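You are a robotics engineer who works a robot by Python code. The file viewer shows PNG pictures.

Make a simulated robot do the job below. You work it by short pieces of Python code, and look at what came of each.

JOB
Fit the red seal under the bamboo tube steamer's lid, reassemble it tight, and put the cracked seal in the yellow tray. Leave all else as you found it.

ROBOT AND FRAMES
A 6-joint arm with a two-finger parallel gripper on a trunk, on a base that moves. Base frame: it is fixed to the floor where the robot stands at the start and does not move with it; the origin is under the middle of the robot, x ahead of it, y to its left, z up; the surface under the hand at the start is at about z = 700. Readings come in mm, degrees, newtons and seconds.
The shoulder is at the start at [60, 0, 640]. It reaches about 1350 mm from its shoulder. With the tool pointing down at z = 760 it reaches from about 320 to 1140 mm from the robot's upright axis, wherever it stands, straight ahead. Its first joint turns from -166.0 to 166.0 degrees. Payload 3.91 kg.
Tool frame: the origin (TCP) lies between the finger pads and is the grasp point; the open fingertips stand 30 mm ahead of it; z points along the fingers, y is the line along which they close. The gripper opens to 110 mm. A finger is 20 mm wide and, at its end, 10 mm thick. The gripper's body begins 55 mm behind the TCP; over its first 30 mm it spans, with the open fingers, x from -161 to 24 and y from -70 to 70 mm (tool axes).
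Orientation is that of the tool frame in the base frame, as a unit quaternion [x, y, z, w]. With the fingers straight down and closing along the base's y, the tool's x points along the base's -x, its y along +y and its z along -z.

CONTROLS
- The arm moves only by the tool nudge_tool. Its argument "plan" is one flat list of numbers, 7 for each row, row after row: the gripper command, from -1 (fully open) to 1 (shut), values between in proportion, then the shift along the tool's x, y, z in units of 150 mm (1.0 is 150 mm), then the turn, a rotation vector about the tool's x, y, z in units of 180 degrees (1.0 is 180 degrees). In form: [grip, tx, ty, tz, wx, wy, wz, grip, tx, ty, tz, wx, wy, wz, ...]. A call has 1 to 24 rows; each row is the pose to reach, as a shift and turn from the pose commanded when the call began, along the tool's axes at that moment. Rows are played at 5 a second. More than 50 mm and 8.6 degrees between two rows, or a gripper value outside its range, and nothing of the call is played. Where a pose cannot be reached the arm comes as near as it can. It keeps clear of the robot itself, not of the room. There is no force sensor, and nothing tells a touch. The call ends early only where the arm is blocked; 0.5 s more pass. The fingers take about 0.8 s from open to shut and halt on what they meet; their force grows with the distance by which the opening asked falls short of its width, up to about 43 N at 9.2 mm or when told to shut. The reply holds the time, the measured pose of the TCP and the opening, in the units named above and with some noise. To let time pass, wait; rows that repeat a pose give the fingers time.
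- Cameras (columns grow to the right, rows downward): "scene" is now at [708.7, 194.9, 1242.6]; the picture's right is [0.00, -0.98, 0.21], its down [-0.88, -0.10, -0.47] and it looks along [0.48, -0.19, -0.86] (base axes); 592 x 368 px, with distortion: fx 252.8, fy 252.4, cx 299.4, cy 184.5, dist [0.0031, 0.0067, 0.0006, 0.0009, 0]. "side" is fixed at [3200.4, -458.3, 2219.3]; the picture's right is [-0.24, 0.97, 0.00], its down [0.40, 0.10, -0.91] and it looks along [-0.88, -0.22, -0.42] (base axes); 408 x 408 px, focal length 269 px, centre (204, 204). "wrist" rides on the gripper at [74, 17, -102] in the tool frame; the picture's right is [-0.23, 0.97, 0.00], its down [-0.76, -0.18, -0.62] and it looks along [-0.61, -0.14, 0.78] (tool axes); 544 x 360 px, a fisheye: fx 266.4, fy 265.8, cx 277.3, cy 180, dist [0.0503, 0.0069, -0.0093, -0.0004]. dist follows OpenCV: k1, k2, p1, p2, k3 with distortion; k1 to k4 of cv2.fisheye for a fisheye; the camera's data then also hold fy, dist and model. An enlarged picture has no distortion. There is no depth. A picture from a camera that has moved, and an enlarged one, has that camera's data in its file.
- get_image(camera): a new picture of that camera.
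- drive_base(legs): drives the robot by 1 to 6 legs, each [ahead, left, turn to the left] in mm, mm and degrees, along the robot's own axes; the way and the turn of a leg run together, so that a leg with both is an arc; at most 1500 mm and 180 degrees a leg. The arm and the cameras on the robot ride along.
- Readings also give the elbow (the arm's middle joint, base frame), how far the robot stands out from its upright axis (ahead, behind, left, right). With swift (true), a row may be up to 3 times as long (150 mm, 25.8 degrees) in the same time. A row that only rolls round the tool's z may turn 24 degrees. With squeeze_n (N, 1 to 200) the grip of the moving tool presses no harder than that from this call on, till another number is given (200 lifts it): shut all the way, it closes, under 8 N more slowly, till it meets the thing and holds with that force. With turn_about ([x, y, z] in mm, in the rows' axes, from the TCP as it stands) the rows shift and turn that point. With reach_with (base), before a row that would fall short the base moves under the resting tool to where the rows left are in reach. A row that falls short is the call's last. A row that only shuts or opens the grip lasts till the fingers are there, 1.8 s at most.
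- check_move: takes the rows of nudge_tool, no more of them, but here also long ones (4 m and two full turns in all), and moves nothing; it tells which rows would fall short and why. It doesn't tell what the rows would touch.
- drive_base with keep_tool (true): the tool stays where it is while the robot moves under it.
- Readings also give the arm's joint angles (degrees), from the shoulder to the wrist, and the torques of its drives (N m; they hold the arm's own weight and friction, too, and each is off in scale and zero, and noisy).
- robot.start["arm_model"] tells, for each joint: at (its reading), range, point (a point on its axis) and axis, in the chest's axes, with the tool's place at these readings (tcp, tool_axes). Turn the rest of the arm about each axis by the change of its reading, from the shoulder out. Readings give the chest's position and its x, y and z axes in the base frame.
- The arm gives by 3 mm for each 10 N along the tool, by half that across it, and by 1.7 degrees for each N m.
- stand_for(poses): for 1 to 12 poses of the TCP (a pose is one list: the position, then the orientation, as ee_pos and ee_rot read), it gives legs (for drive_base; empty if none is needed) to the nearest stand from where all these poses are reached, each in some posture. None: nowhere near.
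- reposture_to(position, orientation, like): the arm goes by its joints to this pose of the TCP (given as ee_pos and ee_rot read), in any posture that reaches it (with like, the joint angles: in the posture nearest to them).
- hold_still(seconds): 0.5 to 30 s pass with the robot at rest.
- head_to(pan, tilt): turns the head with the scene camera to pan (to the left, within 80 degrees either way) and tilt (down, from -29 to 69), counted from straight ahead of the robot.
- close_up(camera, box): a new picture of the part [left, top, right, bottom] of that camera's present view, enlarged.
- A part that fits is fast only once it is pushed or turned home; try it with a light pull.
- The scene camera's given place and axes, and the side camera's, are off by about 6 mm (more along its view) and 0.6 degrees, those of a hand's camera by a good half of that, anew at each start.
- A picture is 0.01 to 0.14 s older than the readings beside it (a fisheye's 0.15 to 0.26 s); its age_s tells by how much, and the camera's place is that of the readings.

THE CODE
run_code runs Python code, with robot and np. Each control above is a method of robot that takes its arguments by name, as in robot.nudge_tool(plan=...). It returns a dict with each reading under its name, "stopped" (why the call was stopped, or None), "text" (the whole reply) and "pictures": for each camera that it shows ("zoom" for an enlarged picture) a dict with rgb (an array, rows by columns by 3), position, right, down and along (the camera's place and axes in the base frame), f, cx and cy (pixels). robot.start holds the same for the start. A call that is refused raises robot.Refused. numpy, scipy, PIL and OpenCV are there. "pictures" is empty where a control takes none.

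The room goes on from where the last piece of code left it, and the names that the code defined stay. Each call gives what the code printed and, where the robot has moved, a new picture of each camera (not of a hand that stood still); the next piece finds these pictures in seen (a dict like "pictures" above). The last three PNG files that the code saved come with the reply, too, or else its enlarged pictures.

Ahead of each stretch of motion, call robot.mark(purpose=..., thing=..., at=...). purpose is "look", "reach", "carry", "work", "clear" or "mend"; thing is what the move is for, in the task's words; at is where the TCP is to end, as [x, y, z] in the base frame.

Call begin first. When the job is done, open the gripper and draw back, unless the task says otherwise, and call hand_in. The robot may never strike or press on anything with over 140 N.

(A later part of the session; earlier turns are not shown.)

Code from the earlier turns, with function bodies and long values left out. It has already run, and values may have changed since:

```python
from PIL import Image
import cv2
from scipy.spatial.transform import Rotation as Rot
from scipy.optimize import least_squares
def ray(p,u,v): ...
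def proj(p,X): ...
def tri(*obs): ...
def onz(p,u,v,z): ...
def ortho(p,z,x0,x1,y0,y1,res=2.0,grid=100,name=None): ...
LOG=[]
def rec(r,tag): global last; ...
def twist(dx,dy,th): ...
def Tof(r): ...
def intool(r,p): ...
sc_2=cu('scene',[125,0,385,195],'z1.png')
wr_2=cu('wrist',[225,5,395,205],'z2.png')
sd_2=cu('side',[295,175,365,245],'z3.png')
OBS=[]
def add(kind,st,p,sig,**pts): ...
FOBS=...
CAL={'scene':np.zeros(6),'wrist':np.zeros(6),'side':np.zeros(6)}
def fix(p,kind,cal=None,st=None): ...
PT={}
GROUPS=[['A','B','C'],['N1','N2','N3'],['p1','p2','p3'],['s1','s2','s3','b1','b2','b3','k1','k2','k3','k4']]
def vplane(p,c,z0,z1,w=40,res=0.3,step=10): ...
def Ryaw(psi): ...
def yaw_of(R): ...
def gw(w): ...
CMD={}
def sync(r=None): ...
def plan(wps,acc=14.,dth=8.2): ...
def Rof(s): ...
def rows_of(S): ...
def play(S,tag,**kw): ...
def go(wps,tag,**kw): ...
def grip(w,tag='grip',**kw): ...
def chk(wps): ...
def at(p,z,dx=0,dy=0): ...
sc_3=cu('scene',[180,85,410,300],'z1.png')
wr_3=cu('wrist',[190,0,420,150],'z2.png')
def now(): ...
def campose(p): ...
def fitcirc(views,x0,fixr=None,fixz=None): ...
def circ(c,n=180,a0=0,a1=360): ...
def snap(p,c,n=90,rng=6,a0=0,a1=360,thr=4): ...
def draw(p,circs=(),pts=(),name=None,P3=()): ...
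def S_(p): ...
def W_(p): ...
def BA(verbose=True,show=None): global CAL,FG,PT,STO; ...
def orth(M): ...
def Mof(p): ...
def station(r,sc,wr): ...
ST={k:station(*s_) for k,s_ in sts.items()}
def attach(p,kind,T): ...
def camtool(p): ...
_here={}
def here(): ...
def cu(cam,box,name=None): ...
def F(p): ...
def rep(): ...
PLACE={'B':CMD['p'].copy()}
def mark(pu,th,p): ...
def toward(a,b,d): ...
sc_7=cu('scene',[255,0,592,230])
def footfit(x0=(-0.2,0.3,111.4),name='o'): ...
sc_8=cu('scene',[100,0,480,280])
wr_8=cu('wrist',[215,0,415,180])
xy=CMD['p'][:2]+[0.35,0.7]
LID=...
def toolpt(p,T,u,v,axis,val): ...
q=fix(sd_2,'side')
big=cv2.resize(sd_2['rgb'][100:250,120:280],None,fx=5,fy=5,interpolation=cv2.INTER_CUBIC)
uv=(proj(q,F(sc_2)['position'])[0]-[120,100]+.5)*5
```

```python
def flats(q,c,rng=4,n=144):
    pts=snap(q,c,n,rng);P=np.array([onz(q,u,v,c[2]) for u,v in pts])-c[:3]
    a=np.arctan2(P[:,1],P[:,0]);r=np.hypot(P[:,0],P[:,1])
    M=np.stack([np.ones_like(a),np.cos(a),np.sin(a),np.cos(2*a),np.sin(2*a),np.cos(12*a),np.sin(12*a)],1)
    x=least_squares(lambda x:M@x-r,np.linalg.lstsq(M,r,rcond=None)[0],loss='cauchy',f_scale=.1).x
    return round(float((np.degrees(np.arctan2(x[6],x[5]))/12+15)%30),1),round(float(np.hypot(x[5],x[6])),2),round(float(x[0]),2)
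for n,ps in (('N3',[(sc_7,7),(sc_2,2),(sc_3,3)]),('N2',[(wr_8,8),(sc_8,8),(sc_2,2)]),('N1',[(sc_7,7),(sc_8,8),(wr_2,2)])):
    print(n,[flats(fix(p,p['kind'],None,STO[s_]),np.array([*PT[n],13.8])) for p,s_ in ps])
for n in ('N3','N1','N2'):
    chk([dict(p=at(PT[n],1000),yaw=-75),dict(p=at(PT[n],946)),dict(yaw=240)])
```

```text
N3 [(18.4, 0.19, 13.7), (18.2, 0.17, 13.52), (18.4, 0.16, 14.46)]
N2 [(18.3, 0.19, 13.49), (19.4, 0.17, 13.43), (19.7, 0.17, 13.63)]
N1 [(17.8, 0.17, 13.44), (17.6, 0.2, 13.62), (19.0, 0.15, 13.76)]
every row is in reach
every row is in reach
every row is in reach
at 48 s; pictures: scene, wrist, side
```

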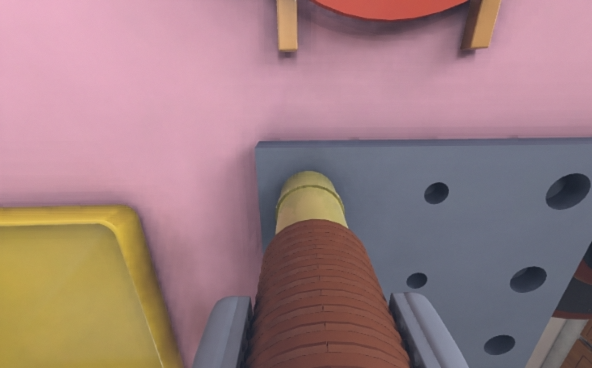

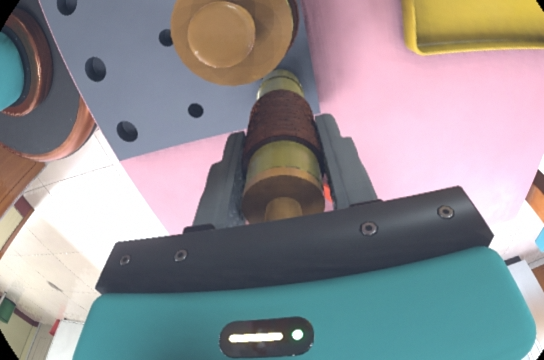

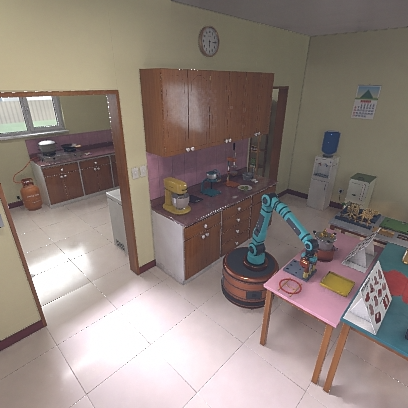

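```python
mark('clear','bamboo tube',at(xy,950))
grip(58,'open')
YN=-71.6
mark('reach','lid nut',at(PT['N3'],946))
go([dict(p=at(xy,945),r=30),dict(p=at(PT['N3'],1025),yaw=YN,w=46,r=45),dict(p=at(PT['N3'],972),v=22)],'hoverN3');rep()
def boxof(cam,c,half):
    here();p=F(_here[cam]);u,v=proj(p,c[:3])[0];H,W=p['rgb'].shape[:2]
    hw,hh=(half*1.0,half*0.63) if cam=='scene' else (half*0.65,half*0.65)
    u=np.clip(u,hw,W-hw);v=np.clip(v,hh,H-hh);return [u-hw,v-hh,u+hw,v+hh]
def nutfit(c,rngs=(18,6,3),half=62,save=True,fixr=13.7):
    c=np.array([*c[:3],13.7]);a=cu('scene',boxof('scene',c,half));b=cu('wrist',boxof('wrist',c,half));T=here();y=CMD['yaw']
    for rng in rngs:
        # far arcs of the top face are true outlines in each camera
        vs=[(F(a),snap(F(a),c,40,rng,y+110,y+250)+snap(F(a),c,20,min(rng,4),y-60,y+60)),(F(b),snap(F(b),c,40,rng,y-70,y+70)+snap(F(b),c,20,min(rng,4),y+120,y+240))]
        c,e=fitcirc(vs,c,fixr=fixr)
    with np.printoptions(precision=2): print('nut',c,round(e,2),'in tool',T[1].T@(c[:3]-T[0]))
    if save: draw(F(a),[c],name='o1.png');draw(F(b),[c],name='o2.png')
    return c,a,b
c,a,b=nutfit(PT['N3'])
```

```text
open n=1 t=49.0 pos=[1250.5  -70.   830.3] err=[0.19 0.83 0.3 ] rerr=[ 0.22 -0.06  0.08] yaw=-29.4 w=58.0 J=[17.4, 5.3, 0.0, 109.6, 0.2, 64.7, 72.4] tq=[2.12, -27.57, -0.19, -18.7, 0.09, -0.14, -0.24] stop=None
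hoverN3 n=15 t=53.1 pos=[967.5 116.6 972.7] err=[0.34 0.78 0.7 ] rerr=[ 0.25 -0.04 -0.01] yaw=-71.6 w=46.3 J=[-14.1, 3.6, 0.0, 96.3, 0.1, 79.8, 146.2] tq=[1.85, -27.88, 0.57, -19.43, 0.03, 0.02, -0.25] stop=None
station [967.28 117.19 972.35] -cmd [0.13 1.36 0.35] rot [ 0.26 -0.   -0.07]
nut [967.2  116.06 928.79  13.7 ] 0.14 in tool [-1.23 -0.5  43.55]
at 53 s; pictures: scene, wrist, side, o1.png, o2.png
```

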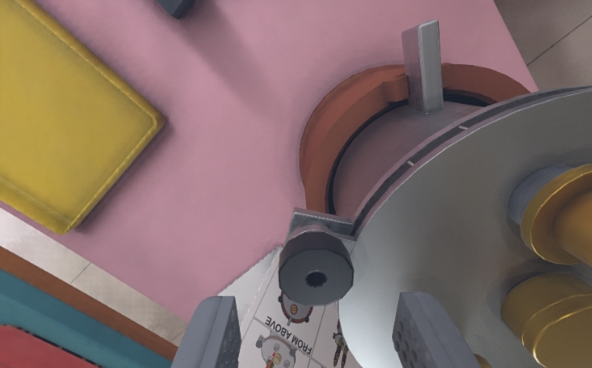

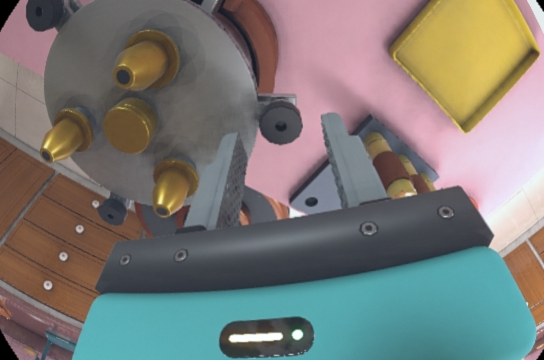

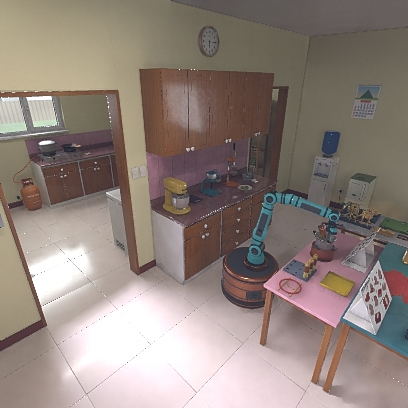

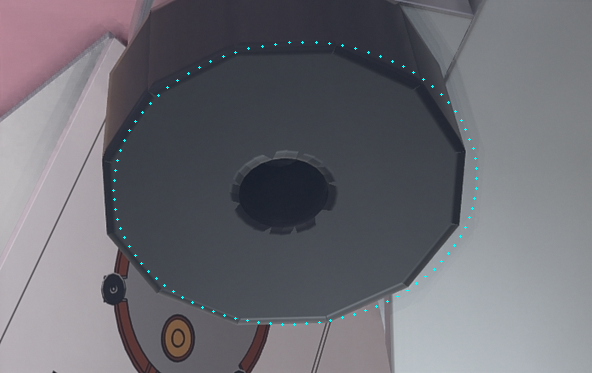

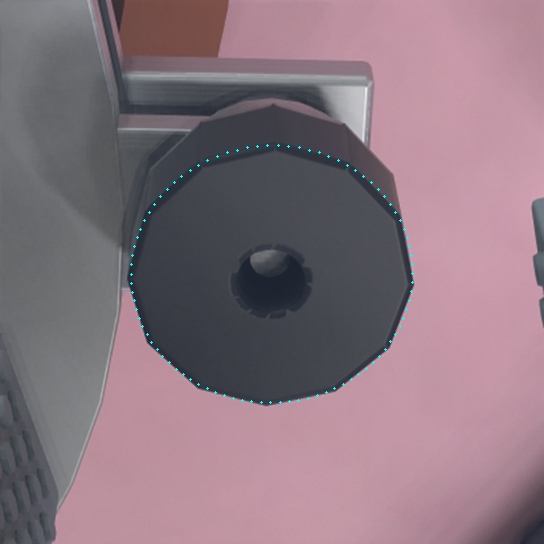

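```python
ST[9]=here();sc_9,wr_9=a,b
add('scene',9,sc_9,3,N3=(284,192));add('wrist',9,wr_9,2,N3=(272,281))
sc_9f=cu('scene',[215,240,420,368],'z1.png');wr_9f=cu('wrist',[220,100,345,175],'z2.png');W9=last['width']
for sy in (-1,1):
  for sx in (-1,1):
    X=ST[9][0]+ST[9][1]@np.array([sx*9.35,sy*W9/2,27.05]);print(sx,sy,proj(F(sc_9f),X),proj(F(wr_9f),X))
```

```text
-1 -1 [[540.4 166.3]] [[126.5 364.4]]
1 -1 [[515.6 293.7]] [[ 85.4 251.9]]
-1 1 [[ 76.8 176.4]] [[445.  300.7]]
1 1 [[ 93.9 303.7]] [[427.2 177.9]]
at 53 s; pictures: z1.png, z2.png
```

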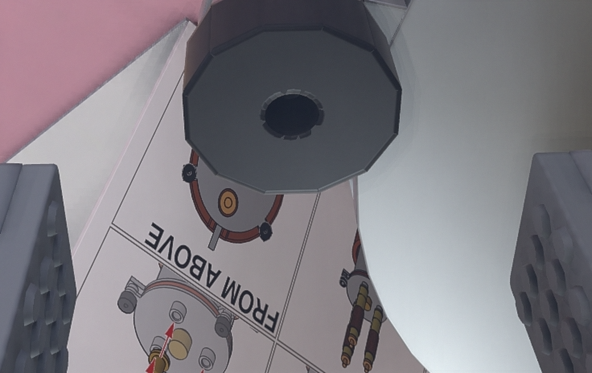

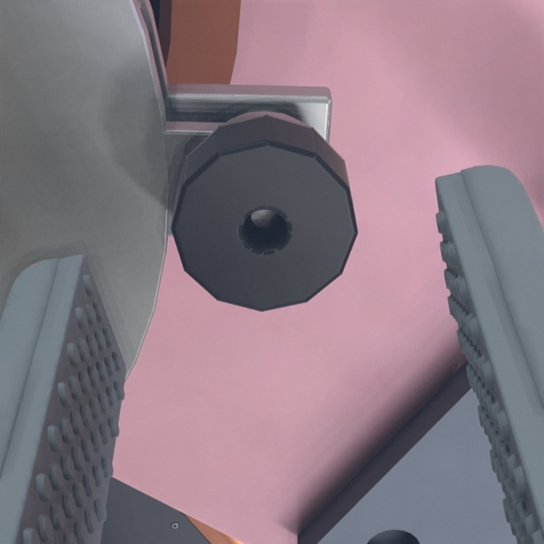

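```python
FO=[(p,109.9,sx,sy,u,v,5) for k,rr,p,sx,sy,u,v in FOBS]
FO+=[(sc_9f,W9,-1,-1,534,153,1.5),(sc_9f,W9,1,-1,510,283,1.5),(sc_9f,W9,-1,1,57,163,1.5),(sc_9f,W9,1,1,77,294,1.5),(wr_9f,W9,1,-1,84,254,1.5),(wr_9f,W9,-1,-1,125,372,3),(wr_9f,W9,1,1,436,177,1.5)]
def BA(verbose=True,show=None):
    global CAL,PT,FG,STO
    names=sorted({o[3] for o in OBS})
    names=[n for n in names if sum(o[3]==n for o in OBS)>1]
    sts=sorted({o[1] for o in OBS if o[0]!='side'})
    X0=[PT[n] if n in PT else tri(*[(fix(o[2],o[0]),o[4],o[5]) for o in OBS if o[3]==n])[0] for n in names]
    x0=np.concatenate([CAL['scene'],CAL['wrist'],CAL['side'],[9.5,.5,28],np.zeros(6*len(sts)),np.ravel(X0)])
    byp={}
    for o in OBS:
        if o[3] in names: byp.setdefault(id(o[2]),[]).append(o)
    def unp(x):
        cal={'scene':x[:6],'wrist':x[6:12],'side':x[12:18]};fg=x[18:21]
        S={s:x[21+6*i:27+6*i] for i,s in enumerate(sts)}
        P={n:x[21+6*len(sts)+3*i:24+6*len(sts)+3*i] for i,n in enumerate(names)}
        return cal,fg,S,P
    def res(x,det=False):
        cal,fg,S,P=unp(x);r=[]
        for os_ in byp.values():
            k,st,p=os_[0][:3];q=fix(p,k,cal,None if k=='side' else S[st])
            E=proj(q,[P[o[3]] for o in os_])-[o[4:6] for o in os_];sg=np.array([o[6] for o in os_])[:,None]*(3 if st in (0,1) else 1)
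            r+=list((E/sg).ravel())
            if det and k!='side':
                for o,e in zip(os_,E):
                    if np.abs(e).max()>2*o[6]: print('  ',k,st,o[3],e)
        for p,w,sx,sy,u,v,sg in FO:
            t,R=p['T'];e=(proj(fix(p,p['kind'],cal),t+R@np.array([fg[0]*sx,(w/2+fg[1])*sy,fg[2]]))[0]-[u,v]);r+=list(e/sg)
            if det: print('   f',p['kind'],w,e)
        r+=list(cal['scene']/[6,6,10,.6,.6,.6])+list(cal['wrist']/[3,3,5,.35,.35,.35])+list(cal['side']/[6,6,10,.6,.6,.6])
        r+=list((fg-[10,.5,29])/[1,1,1])
        for s in sts: r+=list(S[s]/([2,2,1,.15,.15,.2] if s in (0,1) else [.5,.5,.5,.06,.06,.06]))
        for g in GROUPS:
            z=np.array([P[n][2] for n in g if n in P])
            if len(z): r+=list((z-z.mean())/.3)
        return np.array(r)
    o=least_squares(res,x0,loss='soft_l1',x_scale='jac',max_nfev=30)
    CAL,FG,STO,PT=unp(o.x)
    if verbose:
        res(o.x,True)
        with np.printoptions(precision=2):
            print(CAL,FG);print(STO)
        for n in (show or names): print(n,PT[n])
CAL_old,PT_old=dict(CAL),dict(PT)
BA(show=['N1','N2','N3','nB','nC','cap','A','B','C','p1','s1'])
c,a,b=nutfit(PT['N3'])
```

```text
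wrist 1 A [-1.9  3.8]
   wrist 2 k1 [ 2.  -0.5]
   f scene 109.9 [-32.2 -26.4]
   f scene 109.9 [-26.3 -18.3]
   f scene 109.9 [ -6.8 -21.6]
   f scene 109.9 [ -8.8 -10.3]
   f wrist 109.9 [1.4 0.3]
   f wrist 109.9 [-1.2 -3.2]
   f wrist 109.9 [ 2.7 -0.9]
   f scene 46.3 [1.8 1. ]
   f scene 46.3 [1.1 2.3]
   f scene 46.3 [1.8 0.6]
   f scene 46.3 [1.2 0.6]
   f wrist 46.3 [ 0.4 -0.6]
   f wrist 46.3 [ 1.4 -3.7]
   f wrist 46.3 [0.2 0. ]
{'scene': array([-5.64,  0.76,  6.99,  0.23,  0.41,  0.95]), 'wrist': array([-3.  ,  1.58, -3.52,  0.08, -0.11,  0.19]), 'side': array([ 1.76,  0.32,  1.99, -0.24, -0.22, -0.56])} [ 9.6   0.73 28.63]
{0: array([-0.75, -0.29,  0.13, -0.03,  0.04, -0.12]), 1: array([ 2.37,  0.18,  0.4 ,  0.02, -0.07,  0.01]), 2: array([-0.08,  0.63,  0.47, -0.02, -0.01, -0.02]), 3: array([-0.12, -0.1 , -0.02,  0.  ,  0.01,  0.01]), 6: array([ 0.11,  0.09, -0.18, -0.04, -0.06, -0.04]), 7: array([ 0.07, -0.14,  0.18, -0.  ,  0.  ,  0.01]), 8: array([ 0.14,  0.2 , -0.42, -0.01, -0.  , -0.01]), 9: array([-0.17, -0.9 , -0.12, -0.01, -0.  ,  0.01])}
N1 [816.3  15.6 927.8]
N2 [804.6 196.1 927.8]
N3 [966.5 115.7 927.8]
nB [890.8  65.4 961.2]
nC [885.5 155.9 961.3]
cap [862.6 109.1 932.9]
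A [ 810.4  105.  1088.4]
B [ 891.4   65.3 1088.6]
C [ 885.2  154.9 1088.4]
p1 [1129.8   -2.   732.3]
s1 [1090.2  -70.9  717.3]
nut [966.6  116.69 927.85  13.7 ] 0.13 in tool [-0.44 -0.87 44.5 ]
at 53 s; pictures: o1.png, o2.png
```

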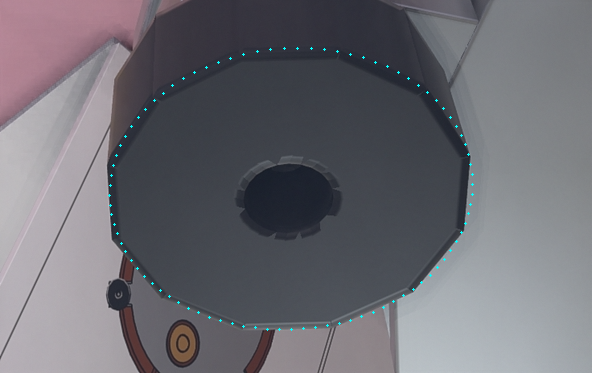

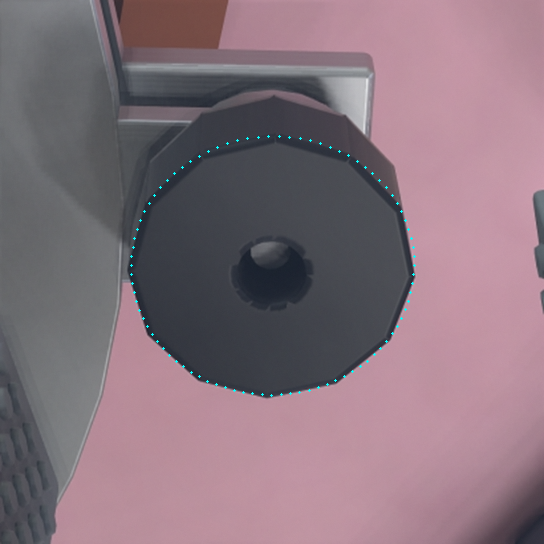

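```python
def roll(deg,dz=0.,step=20.,tag='roll',ramp=(6,12),**kw):
    sg=np.sign(deg);L=abs(deg);st=[]
    for x in ramp:
        if sum(st)+x<L: st.append(x)
    n=int(np.ceil((L-sum(st))/step));st+=[(L-sum(st))/n]*n
    a=np.cumsum(st);T=Rot.from_matrix(CMD['R']@Ryaw(CMD['yaw']).T).as_rotvec(degrees=True)
    S=np.array([[*(CMD['p']+[0,0,dz*x/L]),CMD['yaw']+sg*x,CMD['w'],*T] for x in a])
    return play(S,tag,**kw)
NC={}
NC['N3']=at(CMD['p'][:2]+[-0.7,-0.5],946)
go([dict(p=NC['N3'],v=12)],'atN3');rep()
mark('work','lid nut',NC['N3'])
grip(0,'closeN3');rep()
nutfit(PT['N3'],save=False)
roll(60,tag='un60',step=14);rep()
c,a,b=nutfit(PT['N3'])
```

```text
atN3 n=3 t=54.2 pos=[967.9 114.8 948.3] err=[ 1.44 -0.52  2.3 ] rerr=[ 0.25 -0.04 -0.01] yaw=-71.6 w=46.3 J=[-14.0, 3.8, 0.0, 98.7, 0.1, 77.1, 146.1] tq=[1.27, -27.46, 0.34, -19.14, -0.07, -0.12, -0.22] stop=None
station [967.81 116.13 947.25] -cmd [1.35 0.81 1.25] rot [ 0.24 -0.03 -0.04]
closeN3 n=1 t=55.0 pos=[967.8 114.7 948.6] err=[ 1.34 -0.62  2.6 ] rerr=[ 0.23  0.12 -0.01] yaw=-71.6 w=25.9 J=[-14.0, 3.8, 0.0, 98.7, 0.1, 77.2, 146.1] tq=[2.05, -26.1, 0.36, -19.24, -0.23, -0.23, -0.29] stop=None
station [967.61 116.08 947.56] -cmd [1.15 0.75 1.56] rot [ 0.16  0.05 -0.03]
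nut [967.37 116.05 928.07  13.7 ] 0.11 in tool [-0.   -0.24 19.48]
un60 n=5 t=56.7 pos=[968.1 115.1 948.7] err=[ 1.64 -0.22  2.7 ] rerr=[ 0.13  0.1  -0.33] yaw=-11.6 w=25.9 J=[-14.0, 3.9, 0.0, 98.6, 0.1, 77.3, 86.5] tq=[0.48, -27.71, 0.26, -18.71, 0.18, -0.06, -0.3] stop=None
station [967.77 116.69 947.82] -cmd [1.31 1.37 1.82] rot [ 0.1   0.1  -0.43]
nut [966.96 116.65 929.34  13.7 ] 0.12 in tool [ 0.74 -0.23 18.48]
at 57 s; pictures: scene, wrist, side, o1.png, o2.png
```

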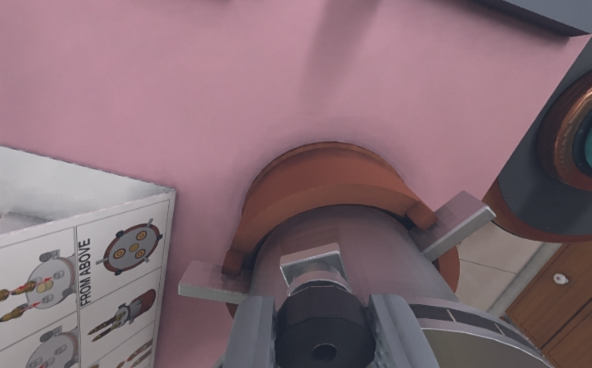

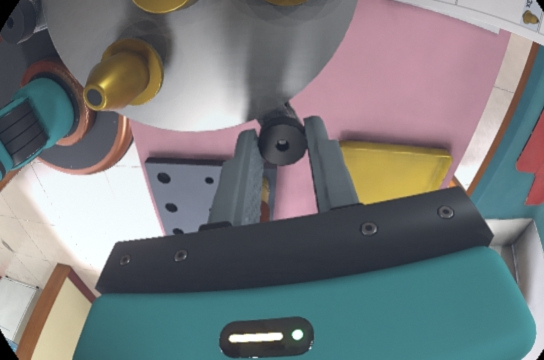

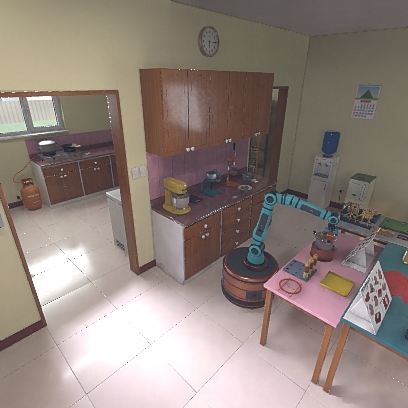

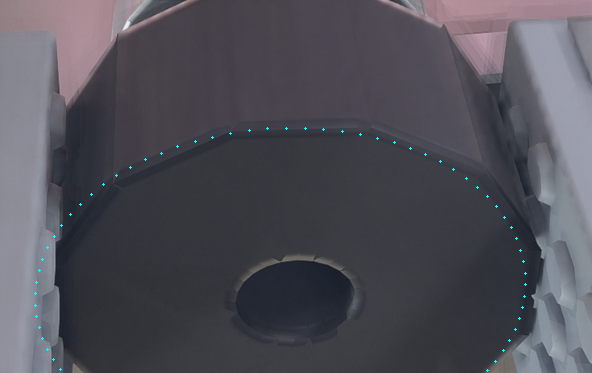

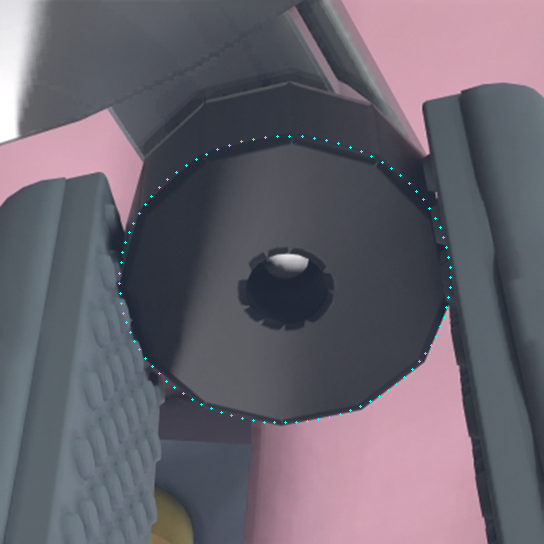

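```python
def warp(src,dst):
    H,W=dst['rgb'].shape[:2];u,v=np.meshgrid(np.arange(W),np.arange(H))
    d=((u-dst['cx'])/dst['f'])[...,None]*dst['right']+((v-dst['cy'])/dst['f'])[...,None]*dst['down']+dst['along']
    uv=proj(src,src['position']+100*d.reshape(-1,3)).astype(np.float32)
    return cv2.remap(src['rgb'],uv[:,0].reshape(H,W),uv[:,1].reshape(H,W),cv2.INTER_CUBIC)
def shift(a_,b_):
    g=lambda x:cv2.GaussianBlur(cv2.cvtColor(x,cv2.COLOR_RGB2GRAY).astype(np.float32),(0,0),3)
    M=np.eye(2,3,dtype=np.float32);_,M=cv2.findTransformECC(g(a_),g(b_),M,cv2.MOTION_AFFINE);return M
with np.printoptions(precision=3):
    for cam,box in (('scene',[263,290,387,368]),('scene',[215,240,420,368]),('scene',[60,150,260,280]),('scene',[400,150,592,280]),('wrist',[240,100,325,185]),('wrist',[60,30,220,190])):
        z=cu(cam,box);print(cam,box,z['f'],z['cx'],z['cy'],shift(z['rgb'],warp(_here[cam],z)).ravel())
z=cu('scene',[215,240,420,368])
im=draw(F(z),[c],P3=[here()[0]+here()[1]@np.array([sx*FG[0],sy*(last['width']/2+FG[1]),FG[2]]) for sx in(-1,1) for sy in (-1,1)],name='o1.png')
z=cu('wrist',[220,100,345,175])
im=draw(F(z),[c],P3=[here()[0]+here()[1]@np.array([sx*FG[0],sy*(last['width']/2+FG[1]),FG[2]]) for sx in(-1,1) for sy in (-1,1)],name='o2.png')
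print(last['head pan, tilt'],[rr['head pan, tilt'] for t_,rr in LOG[3:]])
```

```text
scene [263, 290, 387, 368] 1209.3 174.1 -503.2 [ 1.002 -0.003 -1.971 -0.001  0.99  -1.364]
scene [215, 240, 420, 368] 731.0 244.1 -158.1 [ 1.001  0.    -1.256 -0.001  0.983  0.877]
scene [60, 150, 260, 280] 725.1 693.8 99.1 [ 1.001 -0.002 -0.102 -0.     1.001 -0.775]
scene [400, 150, 592, 280] 726.0 -259.6 99.2 [ 0.93  -0.01  16.974 -0.011  0.975  8.268]
wrist [240, 100, 325, 185] 1643.5 238.1 512.4 [ 0.997 -0.004  0.246 -0.003  0.998 -2.624]
wrist [60, 30, 220, 190] 583.7 671.2 490.5 [ 1.     0.002 -1.543  0.01   0.978  5.095]
[-0.1, 23.1] [[-0.1, 23.1], [-0.1, 23.1], [-0.1, 23.1], [-0.1, 23.1], [-0.1, 23.1], [-0.1, 23.1], [-0.1, 23.1], [-0.1, 23.1], [-0.1, 23.1], [-0.1, 23.1], [-0.1, 23.1], [-0.1, 23.1], [-0.1, 23.1], [-0.1, 23.1], [-0.1, 23.1], [-0.1, 23.1], [-0.1, 23.1], [-0.1, 23.1], [-0.1, 23.1], [-0.1, 23.1], [-0.1, 23.1], [-0.1, 23.1], [-0.1, 23.1]]
at 57 s; pictures: o1.png, o2.png
```

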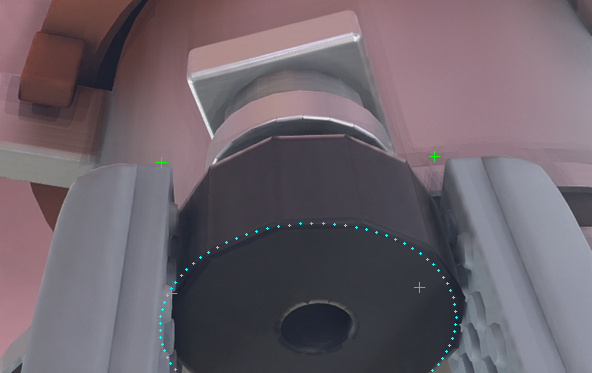

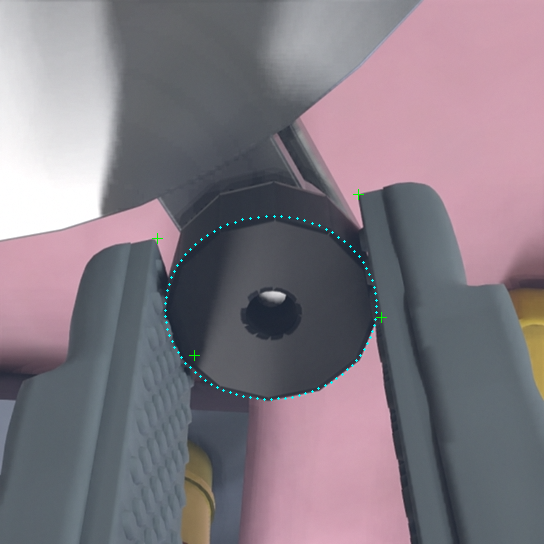

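```python
CAL={k:(CAL[k]*.35+CAL_old[k]*.65) for k in CAL};PT={k:PT[k]*.35+PT_old[k]*.65 for k in PT};FG=np.array([9.5,.4,27.6])
roll(135,dz=1.5,tag='un195',step=20);rep()
z1=cu('scene',[255,215,395,368],'z1.png');z2=cu('wrist',[240,100,325,185],'z2.png')
```

```text
un195 n=8 t=58.9 pos=[966.3 116.2 948.6] err=[-0.16  0.88  1.1 ] rerr=[ 0.26 -0.01  0.24] yaw=123.4 w=25.9 J=[-14.1, 3.8, 0.0, 98.6, 0.1, 77.2, -49.0] tq=[1.99, -28.25, 0.13, -17.12, -0.14, 0.75, -0.12] stop=None
station [966.81 116.   947.91] -cmd [0.36 0.68 0.41] rot [0.26 0.06 0.15]
at 59 s; pictures: scene, wrist, side, z1.png, z2.png
```

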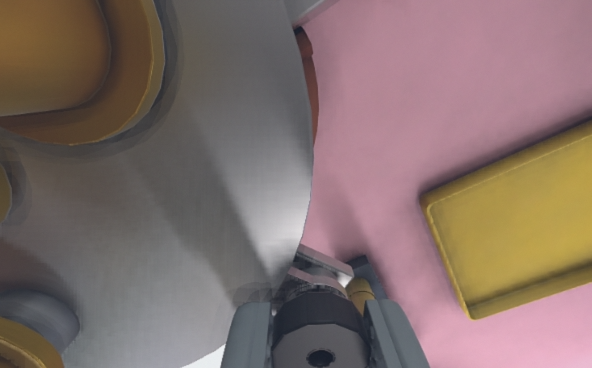

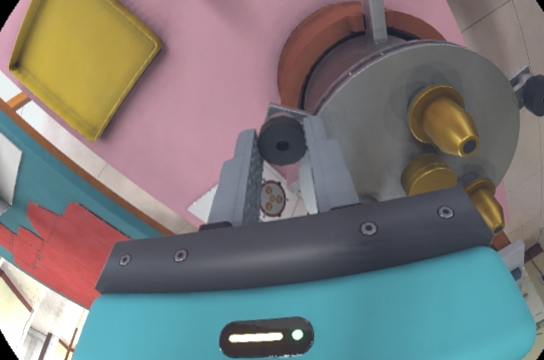

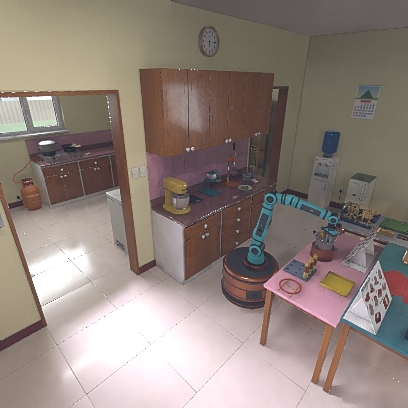

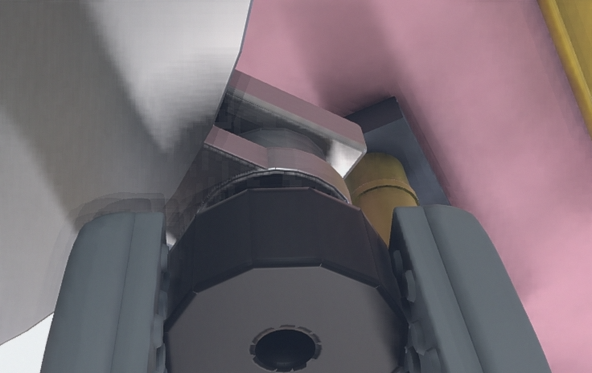

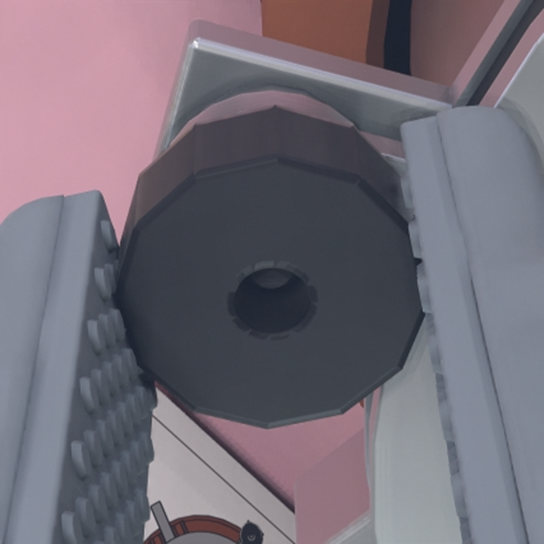

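```python
print(last['head pan, tilt'])
with np.printoptions(precision=4): print(intool(last,seen['scene']))
z1=cu('side',[308,208,348,248],'z1.png')
q=fix(z1,'side');T=here()
draw(q,P3=[PT['nC'],PT['nB'],F(_here['scene'])['position']],name='o1.png');
s2=robot.get_image(camera='scene')['pictures']['scene'];Image.fromarray(s2['rgb']).save('z2.png')
```

```text
[-0.1, 23.1]
(array([-70.2581,  -0.6297, -31.542 ]), array([ 0.0012, -1.    ,  0.0004]), array([ 0.9201,  0.0009, -0.3918]), array([0.3918, 0.0008, 0.9201]))
at 59 s; pictures: z1.png, o1.png, z2.png
```

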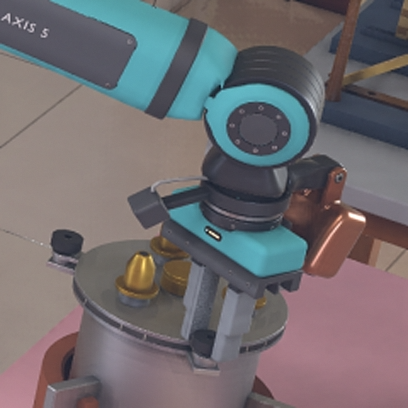

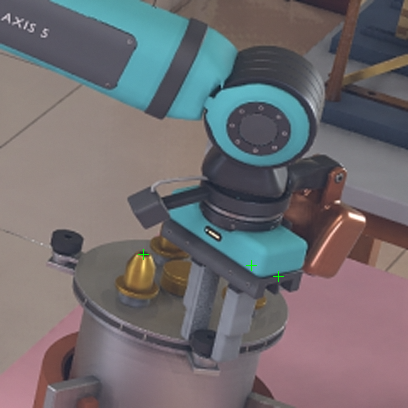

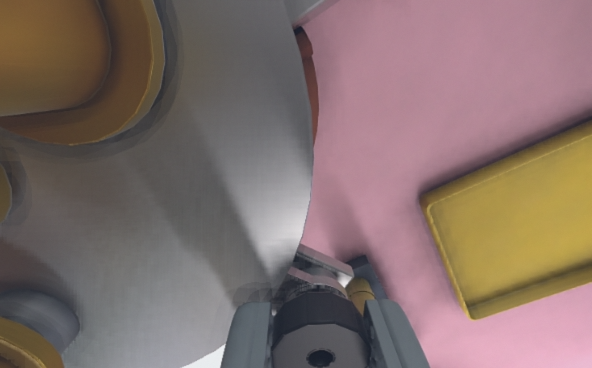

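```python
def roll(deg,dz=0.,step=20.,tag='roll',ramp=(6,12),dxy=(0,0),extra=(),**kw):
    sg=np.sign(deg);L=abs(deg);st=[]
    for x in ramp:
        if sum(st)+x<L: st.append(x)
    n=int(np.ceil((L-sum(st))/step));st+=[(L-sum(st))/n]*n
    a=np.cumsum(st);T=Rot.from_matrix(CMD['R']@Ryaw(CMD['yaw']).T).as_rotvec(degrees=True)
    S=[[*(CMD['p']+np.array([dxy[0],dxy[1],dz])*x/L),CMD['yaw']+sg*x,CMD['w'],*T] for x in a]
    for e in extra:
        s=list(S[-1]);s[2]+=e;S.append(s)
    return play(np.array(S),tag,**kw)
roll(120,dz=1.5,tag='un315',dxy=(0,-0.6));rep()
z1=cu('scene',[255,215,395,368],'z1.png')
go([dict(p=CMD['p']+[0,0,4],v=3)],'test');rep()
z2=cu('scene',[255,215,395,368],'z2.png');z3=cu('wrist',[240,100,325,185],'z3.png')
```

```text
un315 n=8 t=61.1 pos=[967.3 115.7 949.1] err=[0.84 0.98 0.1 ] rerr=[ 0.16 -0.04 -0.22] yaw=243.4 w=25.9 J=[-14.0, 3.8, 0.0, 98.6, 0.1, 77.3, -168.8] tq=[2.29, -28.04, 0.48, -20.94, -0.47, -0.63, -0.25] stop=None
station [967.33 116.17 948.13] -cmd [ 0.88  1.45 -0.87] rot [ 0.13  0.01 -0.15]
test n=2 t=61.9 pos=[966.5 115.1 949.5] err=[ 0.04  0.38 -3.5 ] rerr=[ 0.22 -0.13 -0.06] yaw=243.4 w=25.9 J=[-14.1, 3.6, 0.0, 98.7, -0.2, 77.2, -168.7] tq=[2.98, -32.88, 0.44, -25.37, -0.66, -0.12, -0.16] stop=None
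station [966.72 115.75 949.15] -cmd [ 0.26  1.03 -3.85] rot [ 0.24 -0.23 -0.04]
at 62 s; pictures: scene, wrist, side, z1.png, z2.png, z3.png
```

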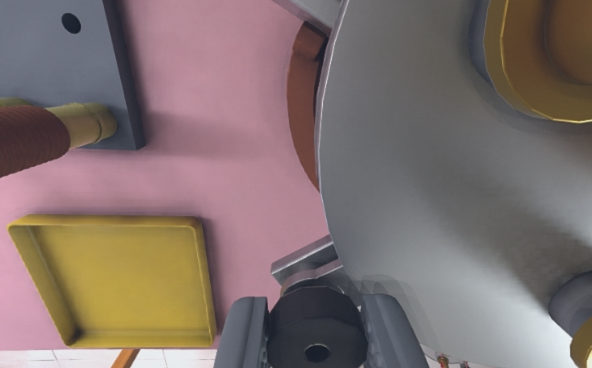

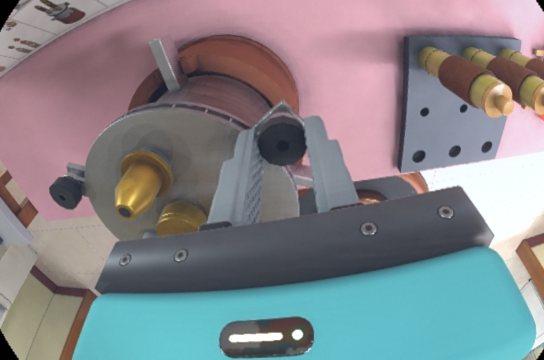

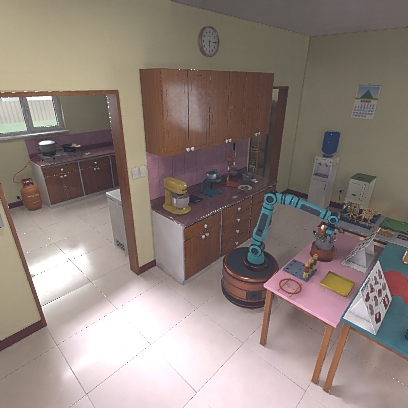

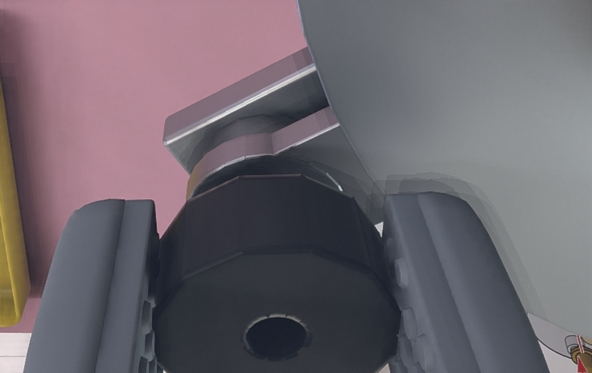

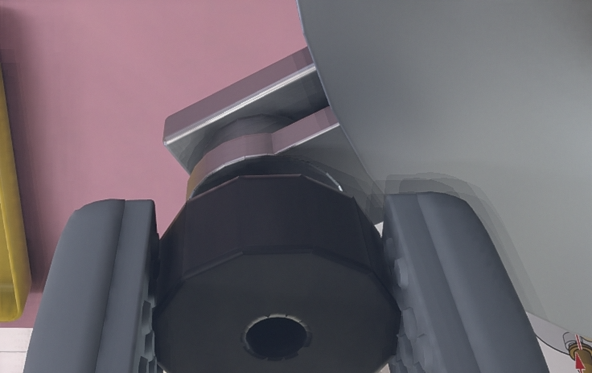

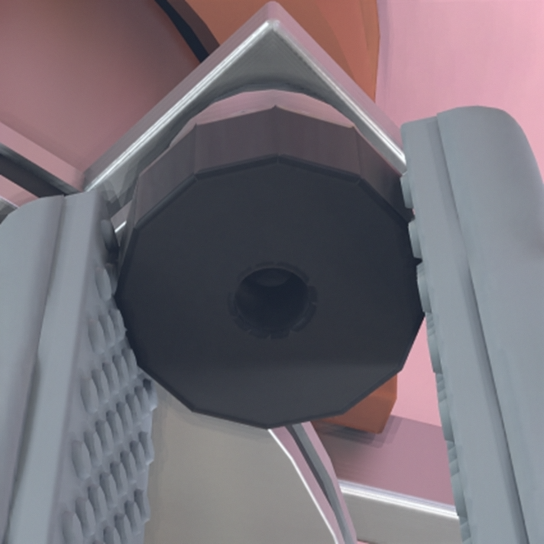

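```python
go([dict(p=CMD['p']+[0,0,-4.5],v=5)],'ease')
grip(40,'open')
roll(-330,step=23.5,ramp=(12,),tag='back')
grip(0,'close');rep()
roll(90,dz=3,tag='un405');rep()
z1=cu('scene',[255,215,395,368],'z1.png')
```

```text
ease n=1 t=62.4 pos=[965.9 115.9 949.7] err=[-0.56  1.18  1.2 ] rerr=[0.26 0.02 0.04] yaw=243.4 w=25.9 J=[-14.0, 3.6, 0.0, 98.7, 0.1, 77.1, -168.9] tq=[3.39, -29.26, 0.14, -20.37, -0.2, 0.14, -0.31] stop=None
open n=1 t=63.0 pos=[968.2 115.6 950.8] err=[1.74 0.88 2.3 ] rerr=[0.1  0.06 0.04] yaw=243.4 w=40.1 J=[-14.0, 3.7, 0.0, 98.6, 0.1, 77.3, -169.0] tq=[1.18, -27.27, 0.39, -19.02, 0.01, 0.06, -0.17] stop=None
back n=15 t=66.7 pos=[968.4 116.7 949.4] err=[1.94 1.98 0.9 ] rerr=[ 0.17 -0.32 -0.08] yaw=-86.6 w=40.1 J=[-14.1, 3.7, 0.0, 98.6, -0.2, 77.2, 161.3] tq=[1.57, -27.38, 0.35, -19.13, 0.11, 0.07, -0.25] stop=None
close n=1 t=67.2 pos=[968.  116.7 949.2] err=[1.54 1.98 0.7 ] rerr=[ 0.17 -0.32 -0.08] yaw=-86.6 w=26.0 J=[-14.1, 3.8, 0.0, 98.5, -0.2, 77.2, 161.4] tq=[2.72, -27.09, 0.26, -19.19, -0.29, -0.27, -0.23] stop=None
station [967.37 116.78 948.83] -cmd [0.92 2.06 0.33] rot [ 0.16 -0.28 -0.15]
un405 n=6 t=69.1 pos=[968.  116.6 949.6] err=[ 1.54  1.88 -1.9 ] rerr=[ 0.23  0.12 -0.08] yaw=3.4 w=26.0 J=[-14.0, 3.7, 0.0, 98.6, 0.2, 77.2, 71.3] tq=[1.67, -32.66, 0.56, -22.37, -0.25, -0.01, -0.31] stop=None
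station [967.01 115.93 948.8 ] -cmd [ 0.56  1.21 -2.7 ] rot [ 0.27  0.08 -0.2 ]
at 69 s; pictures: scene, wrist, side, z1.png
```

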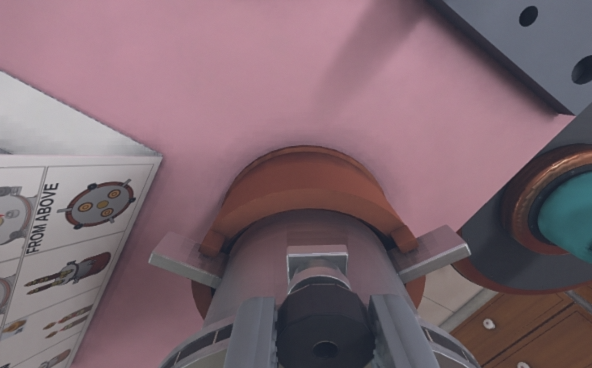

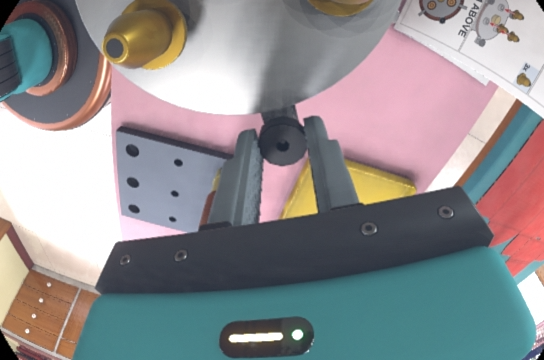

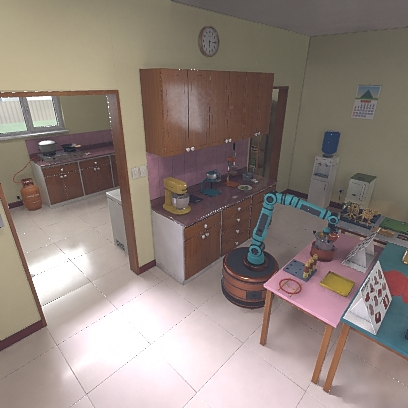

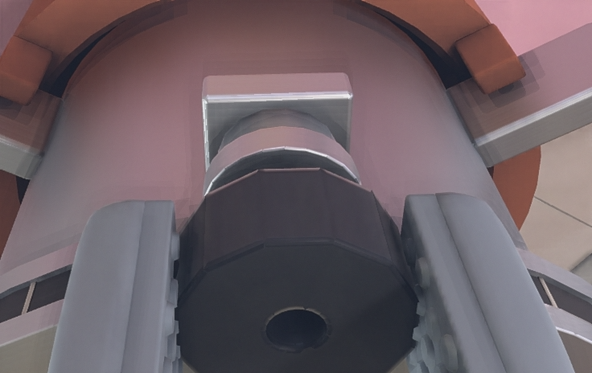

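```python
FING=[]  # fingertip pictures at various yaws, for the camera fit
def load():
    tq=last['joint torques'];return -(tq[1]+tq[3])
FING.append((cu('scene',[215,240,420,368]),last['width']))
tot=405
while CMD['yaw']<240:
    roll(60,dz=0.3,ramp=(12,),step=16,tag='un');tot+=60
    e=here()[0][2]-CMD['p'][2];print(tot,round(load(),1),round(e,2))
    FING.append((cu('scene',[215,240,420,368]),last['width']))
    if load()<49 and e>-1: break
z1=cu('scene',[255,215,395,368],'z1.png')
```

```text
un n=4 t=70.5 pos=[967.2 114.7 949.7] err=[ 0.74 -0.02 -2.1 ] rerr=[ 0.19  0.12 -0.22] yaw=63.4 w=26.0 J=[-14.0, 3.7, 0.0, 98.5, 0.2, 77.4, 11.1] tq=[3.68, -31.59, 0.25, -24.2, -1.02, -0.33, -0.18] stop=None
465 55.8 -2.25
un n=4 t=71.9 pos=[967.1 114.5 950.1] err=[ 0.64 -0.22 -2.  ] rerr=[ 0.26 -0.01 -0.02] yaw=123.4 w=26.0 J=[-14.0, 3.7, 0.0, 98.5, 0.1, 77.5, -48.9] tq=[4.7, -31.61, 0.41, -23.78, -0.8, -0.24, -0.17] stop=None
525 55.4 -2.43
un n=4 t=73.4 pos=[967.1 114.8 950.1] err=[ 0.64  0.08 -2.3 ] rerr=[0.11 0.   0.04] yaw=183.4 w=26.0 J=[-14.1, 3.7, 0.0, 98.5, -0.1, 77.5, -108.8] tq=[3.4, -33.3, 0.46, -24.85, -0.36, -0.68, -0.22] stop=None
585 58.1 -2.59
un n=4 t=74.8 pos=[965.2 114.5 950.7] err=[-1.26 -0.22 -2.  ] rerr=[ 0.18 -0.29 -0.06] yaw=243.4 w=26.0 J=[-14.2, 3.7, 0.0, 98.4, -0.2, 77.5, -168.5] tq=[1.91, -32.17, 0.41, -23.0, -0.21, 0.12, -0.23] stop=None
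645 55.2 -2.13
at 75 s; pictures: scene, wrist, side, z1.png
```

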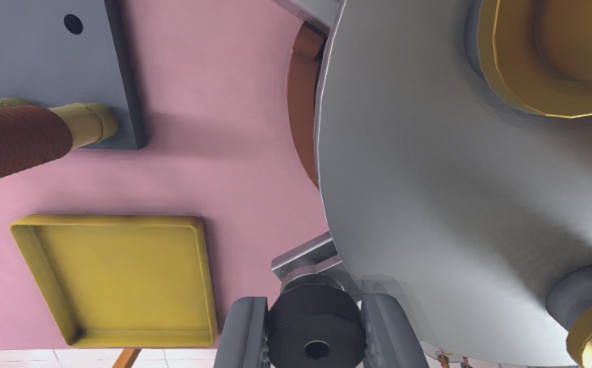

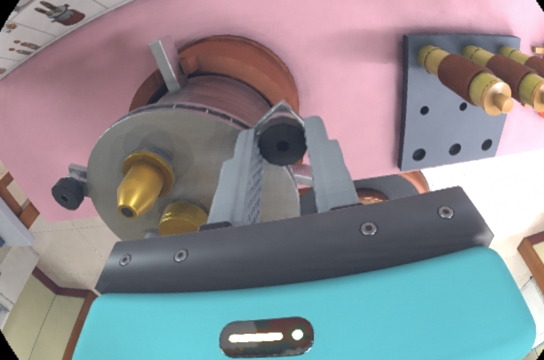

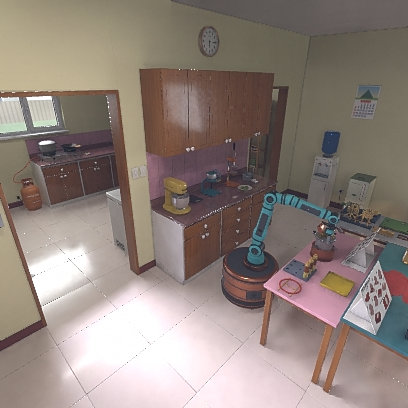

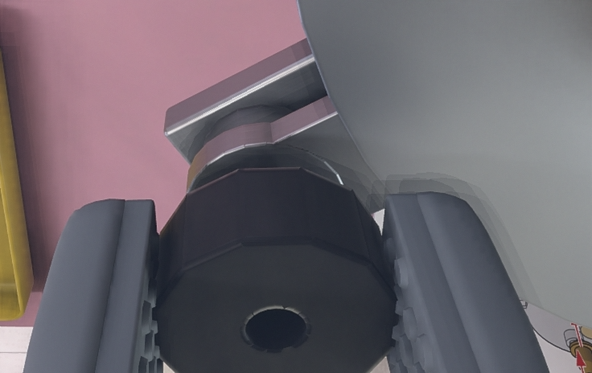

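```python
import shutil
old=np.array(Image.open('z3.png'))
z2=cu('wrist',[240,100,325,185])
g=lambda x:(255*(x/255.)**0.55).astype(np.uint8)
Image.fromarray(np.hstack([g(old),g(z2['rgb'])])).save('o1.png')
z3=cu('side',[308,222,348,252],'z3.png')
z4=cu('scene',[270,235,370,330]);Image.fromarray(g(z4['rgb'])).save('o2.png')
```

```text
at 75 s; pictures: o1.png, z3.png, o2.png
```

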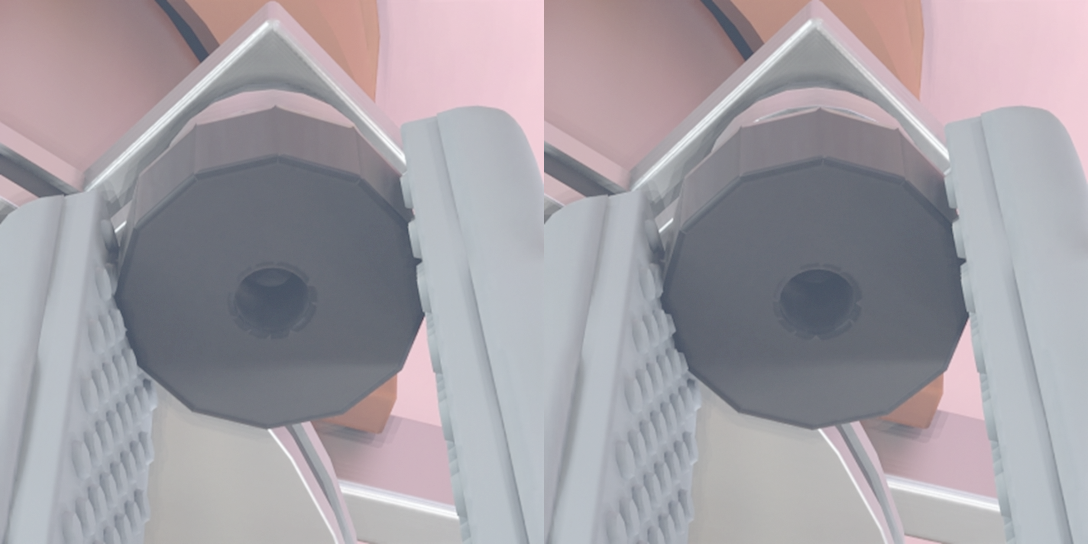

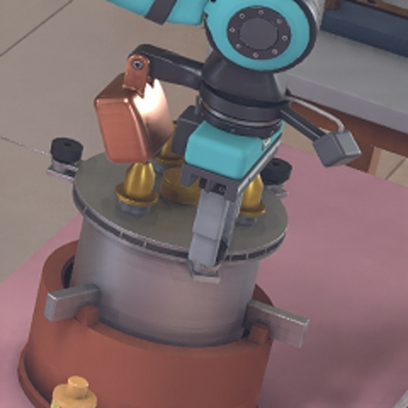

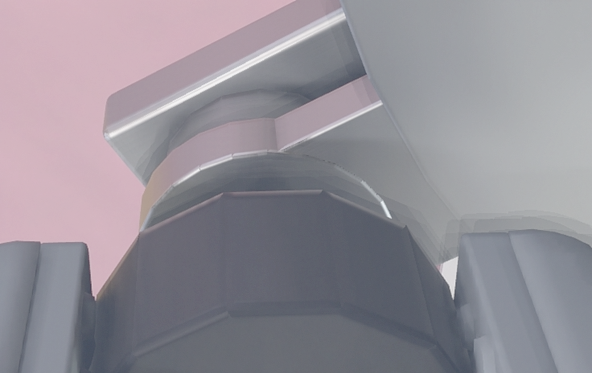

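```python
def regrip(deg,dz,w=40):
    T=Rot.from_matrix(CMD['R']@Ryaw(CMD['yaw']).T).as_rotvec(degrees=True)
    p=CMD['p']+[0,0,dz];y=CMD['yaw'];sg=np.sign(deg)
    n=int(np.ceil((abs(deg)-10)/23.5));a=10+np.arange(0,n+1)*(abs(deg)-10)/n
    S=[[*p,y,CMD['w'],*T]] if abs(dz)>1 else []
    S+=[[*p,y,w,*T]]+[[*p,y+sg*x,w,*T] for x in a]
    play(np.array(S),'regrip')
    grip(0,'close')
regrip(-330,-3.7)
first=True
while CMD['yaw']<240:
    d=90 if first else 60
    roll(d,dz=3.0 if first else 0.2,ramp=(12,),step=20,tag='un');tot+=d;first=False
    e=here()[0][2]-CMD['p'][2];print(tot,round(load(),1),round(e,2))
    if load()<49 and e>-1: break
z1=cu('scene',[255,215,395,368],'z1.png')
```

```text
regrip n=17 t=79.1 pos=[967.5 115.5 950.4] err=[1.04 0.78 1.4 ] rerr=[ 0.32  0.01 -0.16] yaw=-86.6 w=39.9 J=[-14.0, 3.7, 0.0, 98.6, 0.0, 77.3, 161.2] tq=[1.65, -27.07, 0.45, -19.21, -0.05, -0.06, -0.21] stop=None
close n=1 t=79.6 pos=[967.2 115.5 950.4] err=[0.74 0.78 1.4 ] rerr=[ 0.16  0.   -0.24] yaw=-86.6 w=26.0 J=[-14.0, 3.7, 0.0, 98.6, 0.0, 77.4, 161.3] tq=[2.09, -26.64, 0.38, -19.0, -0.02, -0.37, -0.3] stop=None
un n=5 t=81.3 pos=[968.1 115.4 949.9] err=[ 1.64  0.68 -2.1 ] rerr=[ 0.35 -0.1  -0.19] yaw=3.4 w=26.0 J=[-14.0, 3.7, 0.0, 98.5, 0.0, 77.4, 71.3] tq=[0.08, -31.41, 0.54, -22.51, 0.21, -0.15, -0.2] stop=None
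735 53.9 -2.0
un n=4 t=82.9 pos=[966.6 115.6 949.9] err=[ 0.14  0.88 -2.3 ] rerr=[ 0.34 -0.33 -0.06] yaw=63.4 w=26.0 J=[-14.1, 3.7, 0.0, 98.5, -0.2, 77.3, 11.3] tq=[2.77, -30.64, -0.12, -22.11, -0.09, 0.0, -0.18] stop=None
795 52.8 -2.12
un n=4 t=84.3 pos=[966.6 115.6 951.1] err=[ 0.14  0.88 -1.3 ] rerr=[ 0.5  -0.27 -0.12] yaw=123.4 w=26.0 J=[-14.2, 3.5, 0.0, 98.6, -0.1, 77.1, -48.5] tq=[4.44, -31.83, 0.53, -23.19, -0.56, 0.18, -0.16] stop=None
855 55.0 -1.62
un n=4 t=85.8 pos=[966.4 115.7 951.3] err=[-0.06  0.98 -1.3 ] rerr=[ 0.45  0.24 -0.08] yaw=183.4 w=26.0 J=[-14.0, 3.6, 0.0, 98.6, 0.3, 77.3, -108.9] tq=[5.64, -32.39, 0.28, -23.1, -1.28, -0.03, -0.24] stop=None
915 55.5 -2.19
un n=4 t=87.2 pos=[966.3 114.7 949.2] err=[-0.16 -0.02 -3.6 ] rerr=[ 0.19  0.12 -0.22] yaw=243.4 w=26.0 J=[-14.0, 3.7, 0.0, 98.5, 0.2, 77.7, -168.7] tq=[2.28, -31.21, 0.47, -24.06, -0.53, -0.48, -0.22] stop=None
975 55.3 -2.75
at 87 s; pictures: scene, wrist, side, z1.png
```

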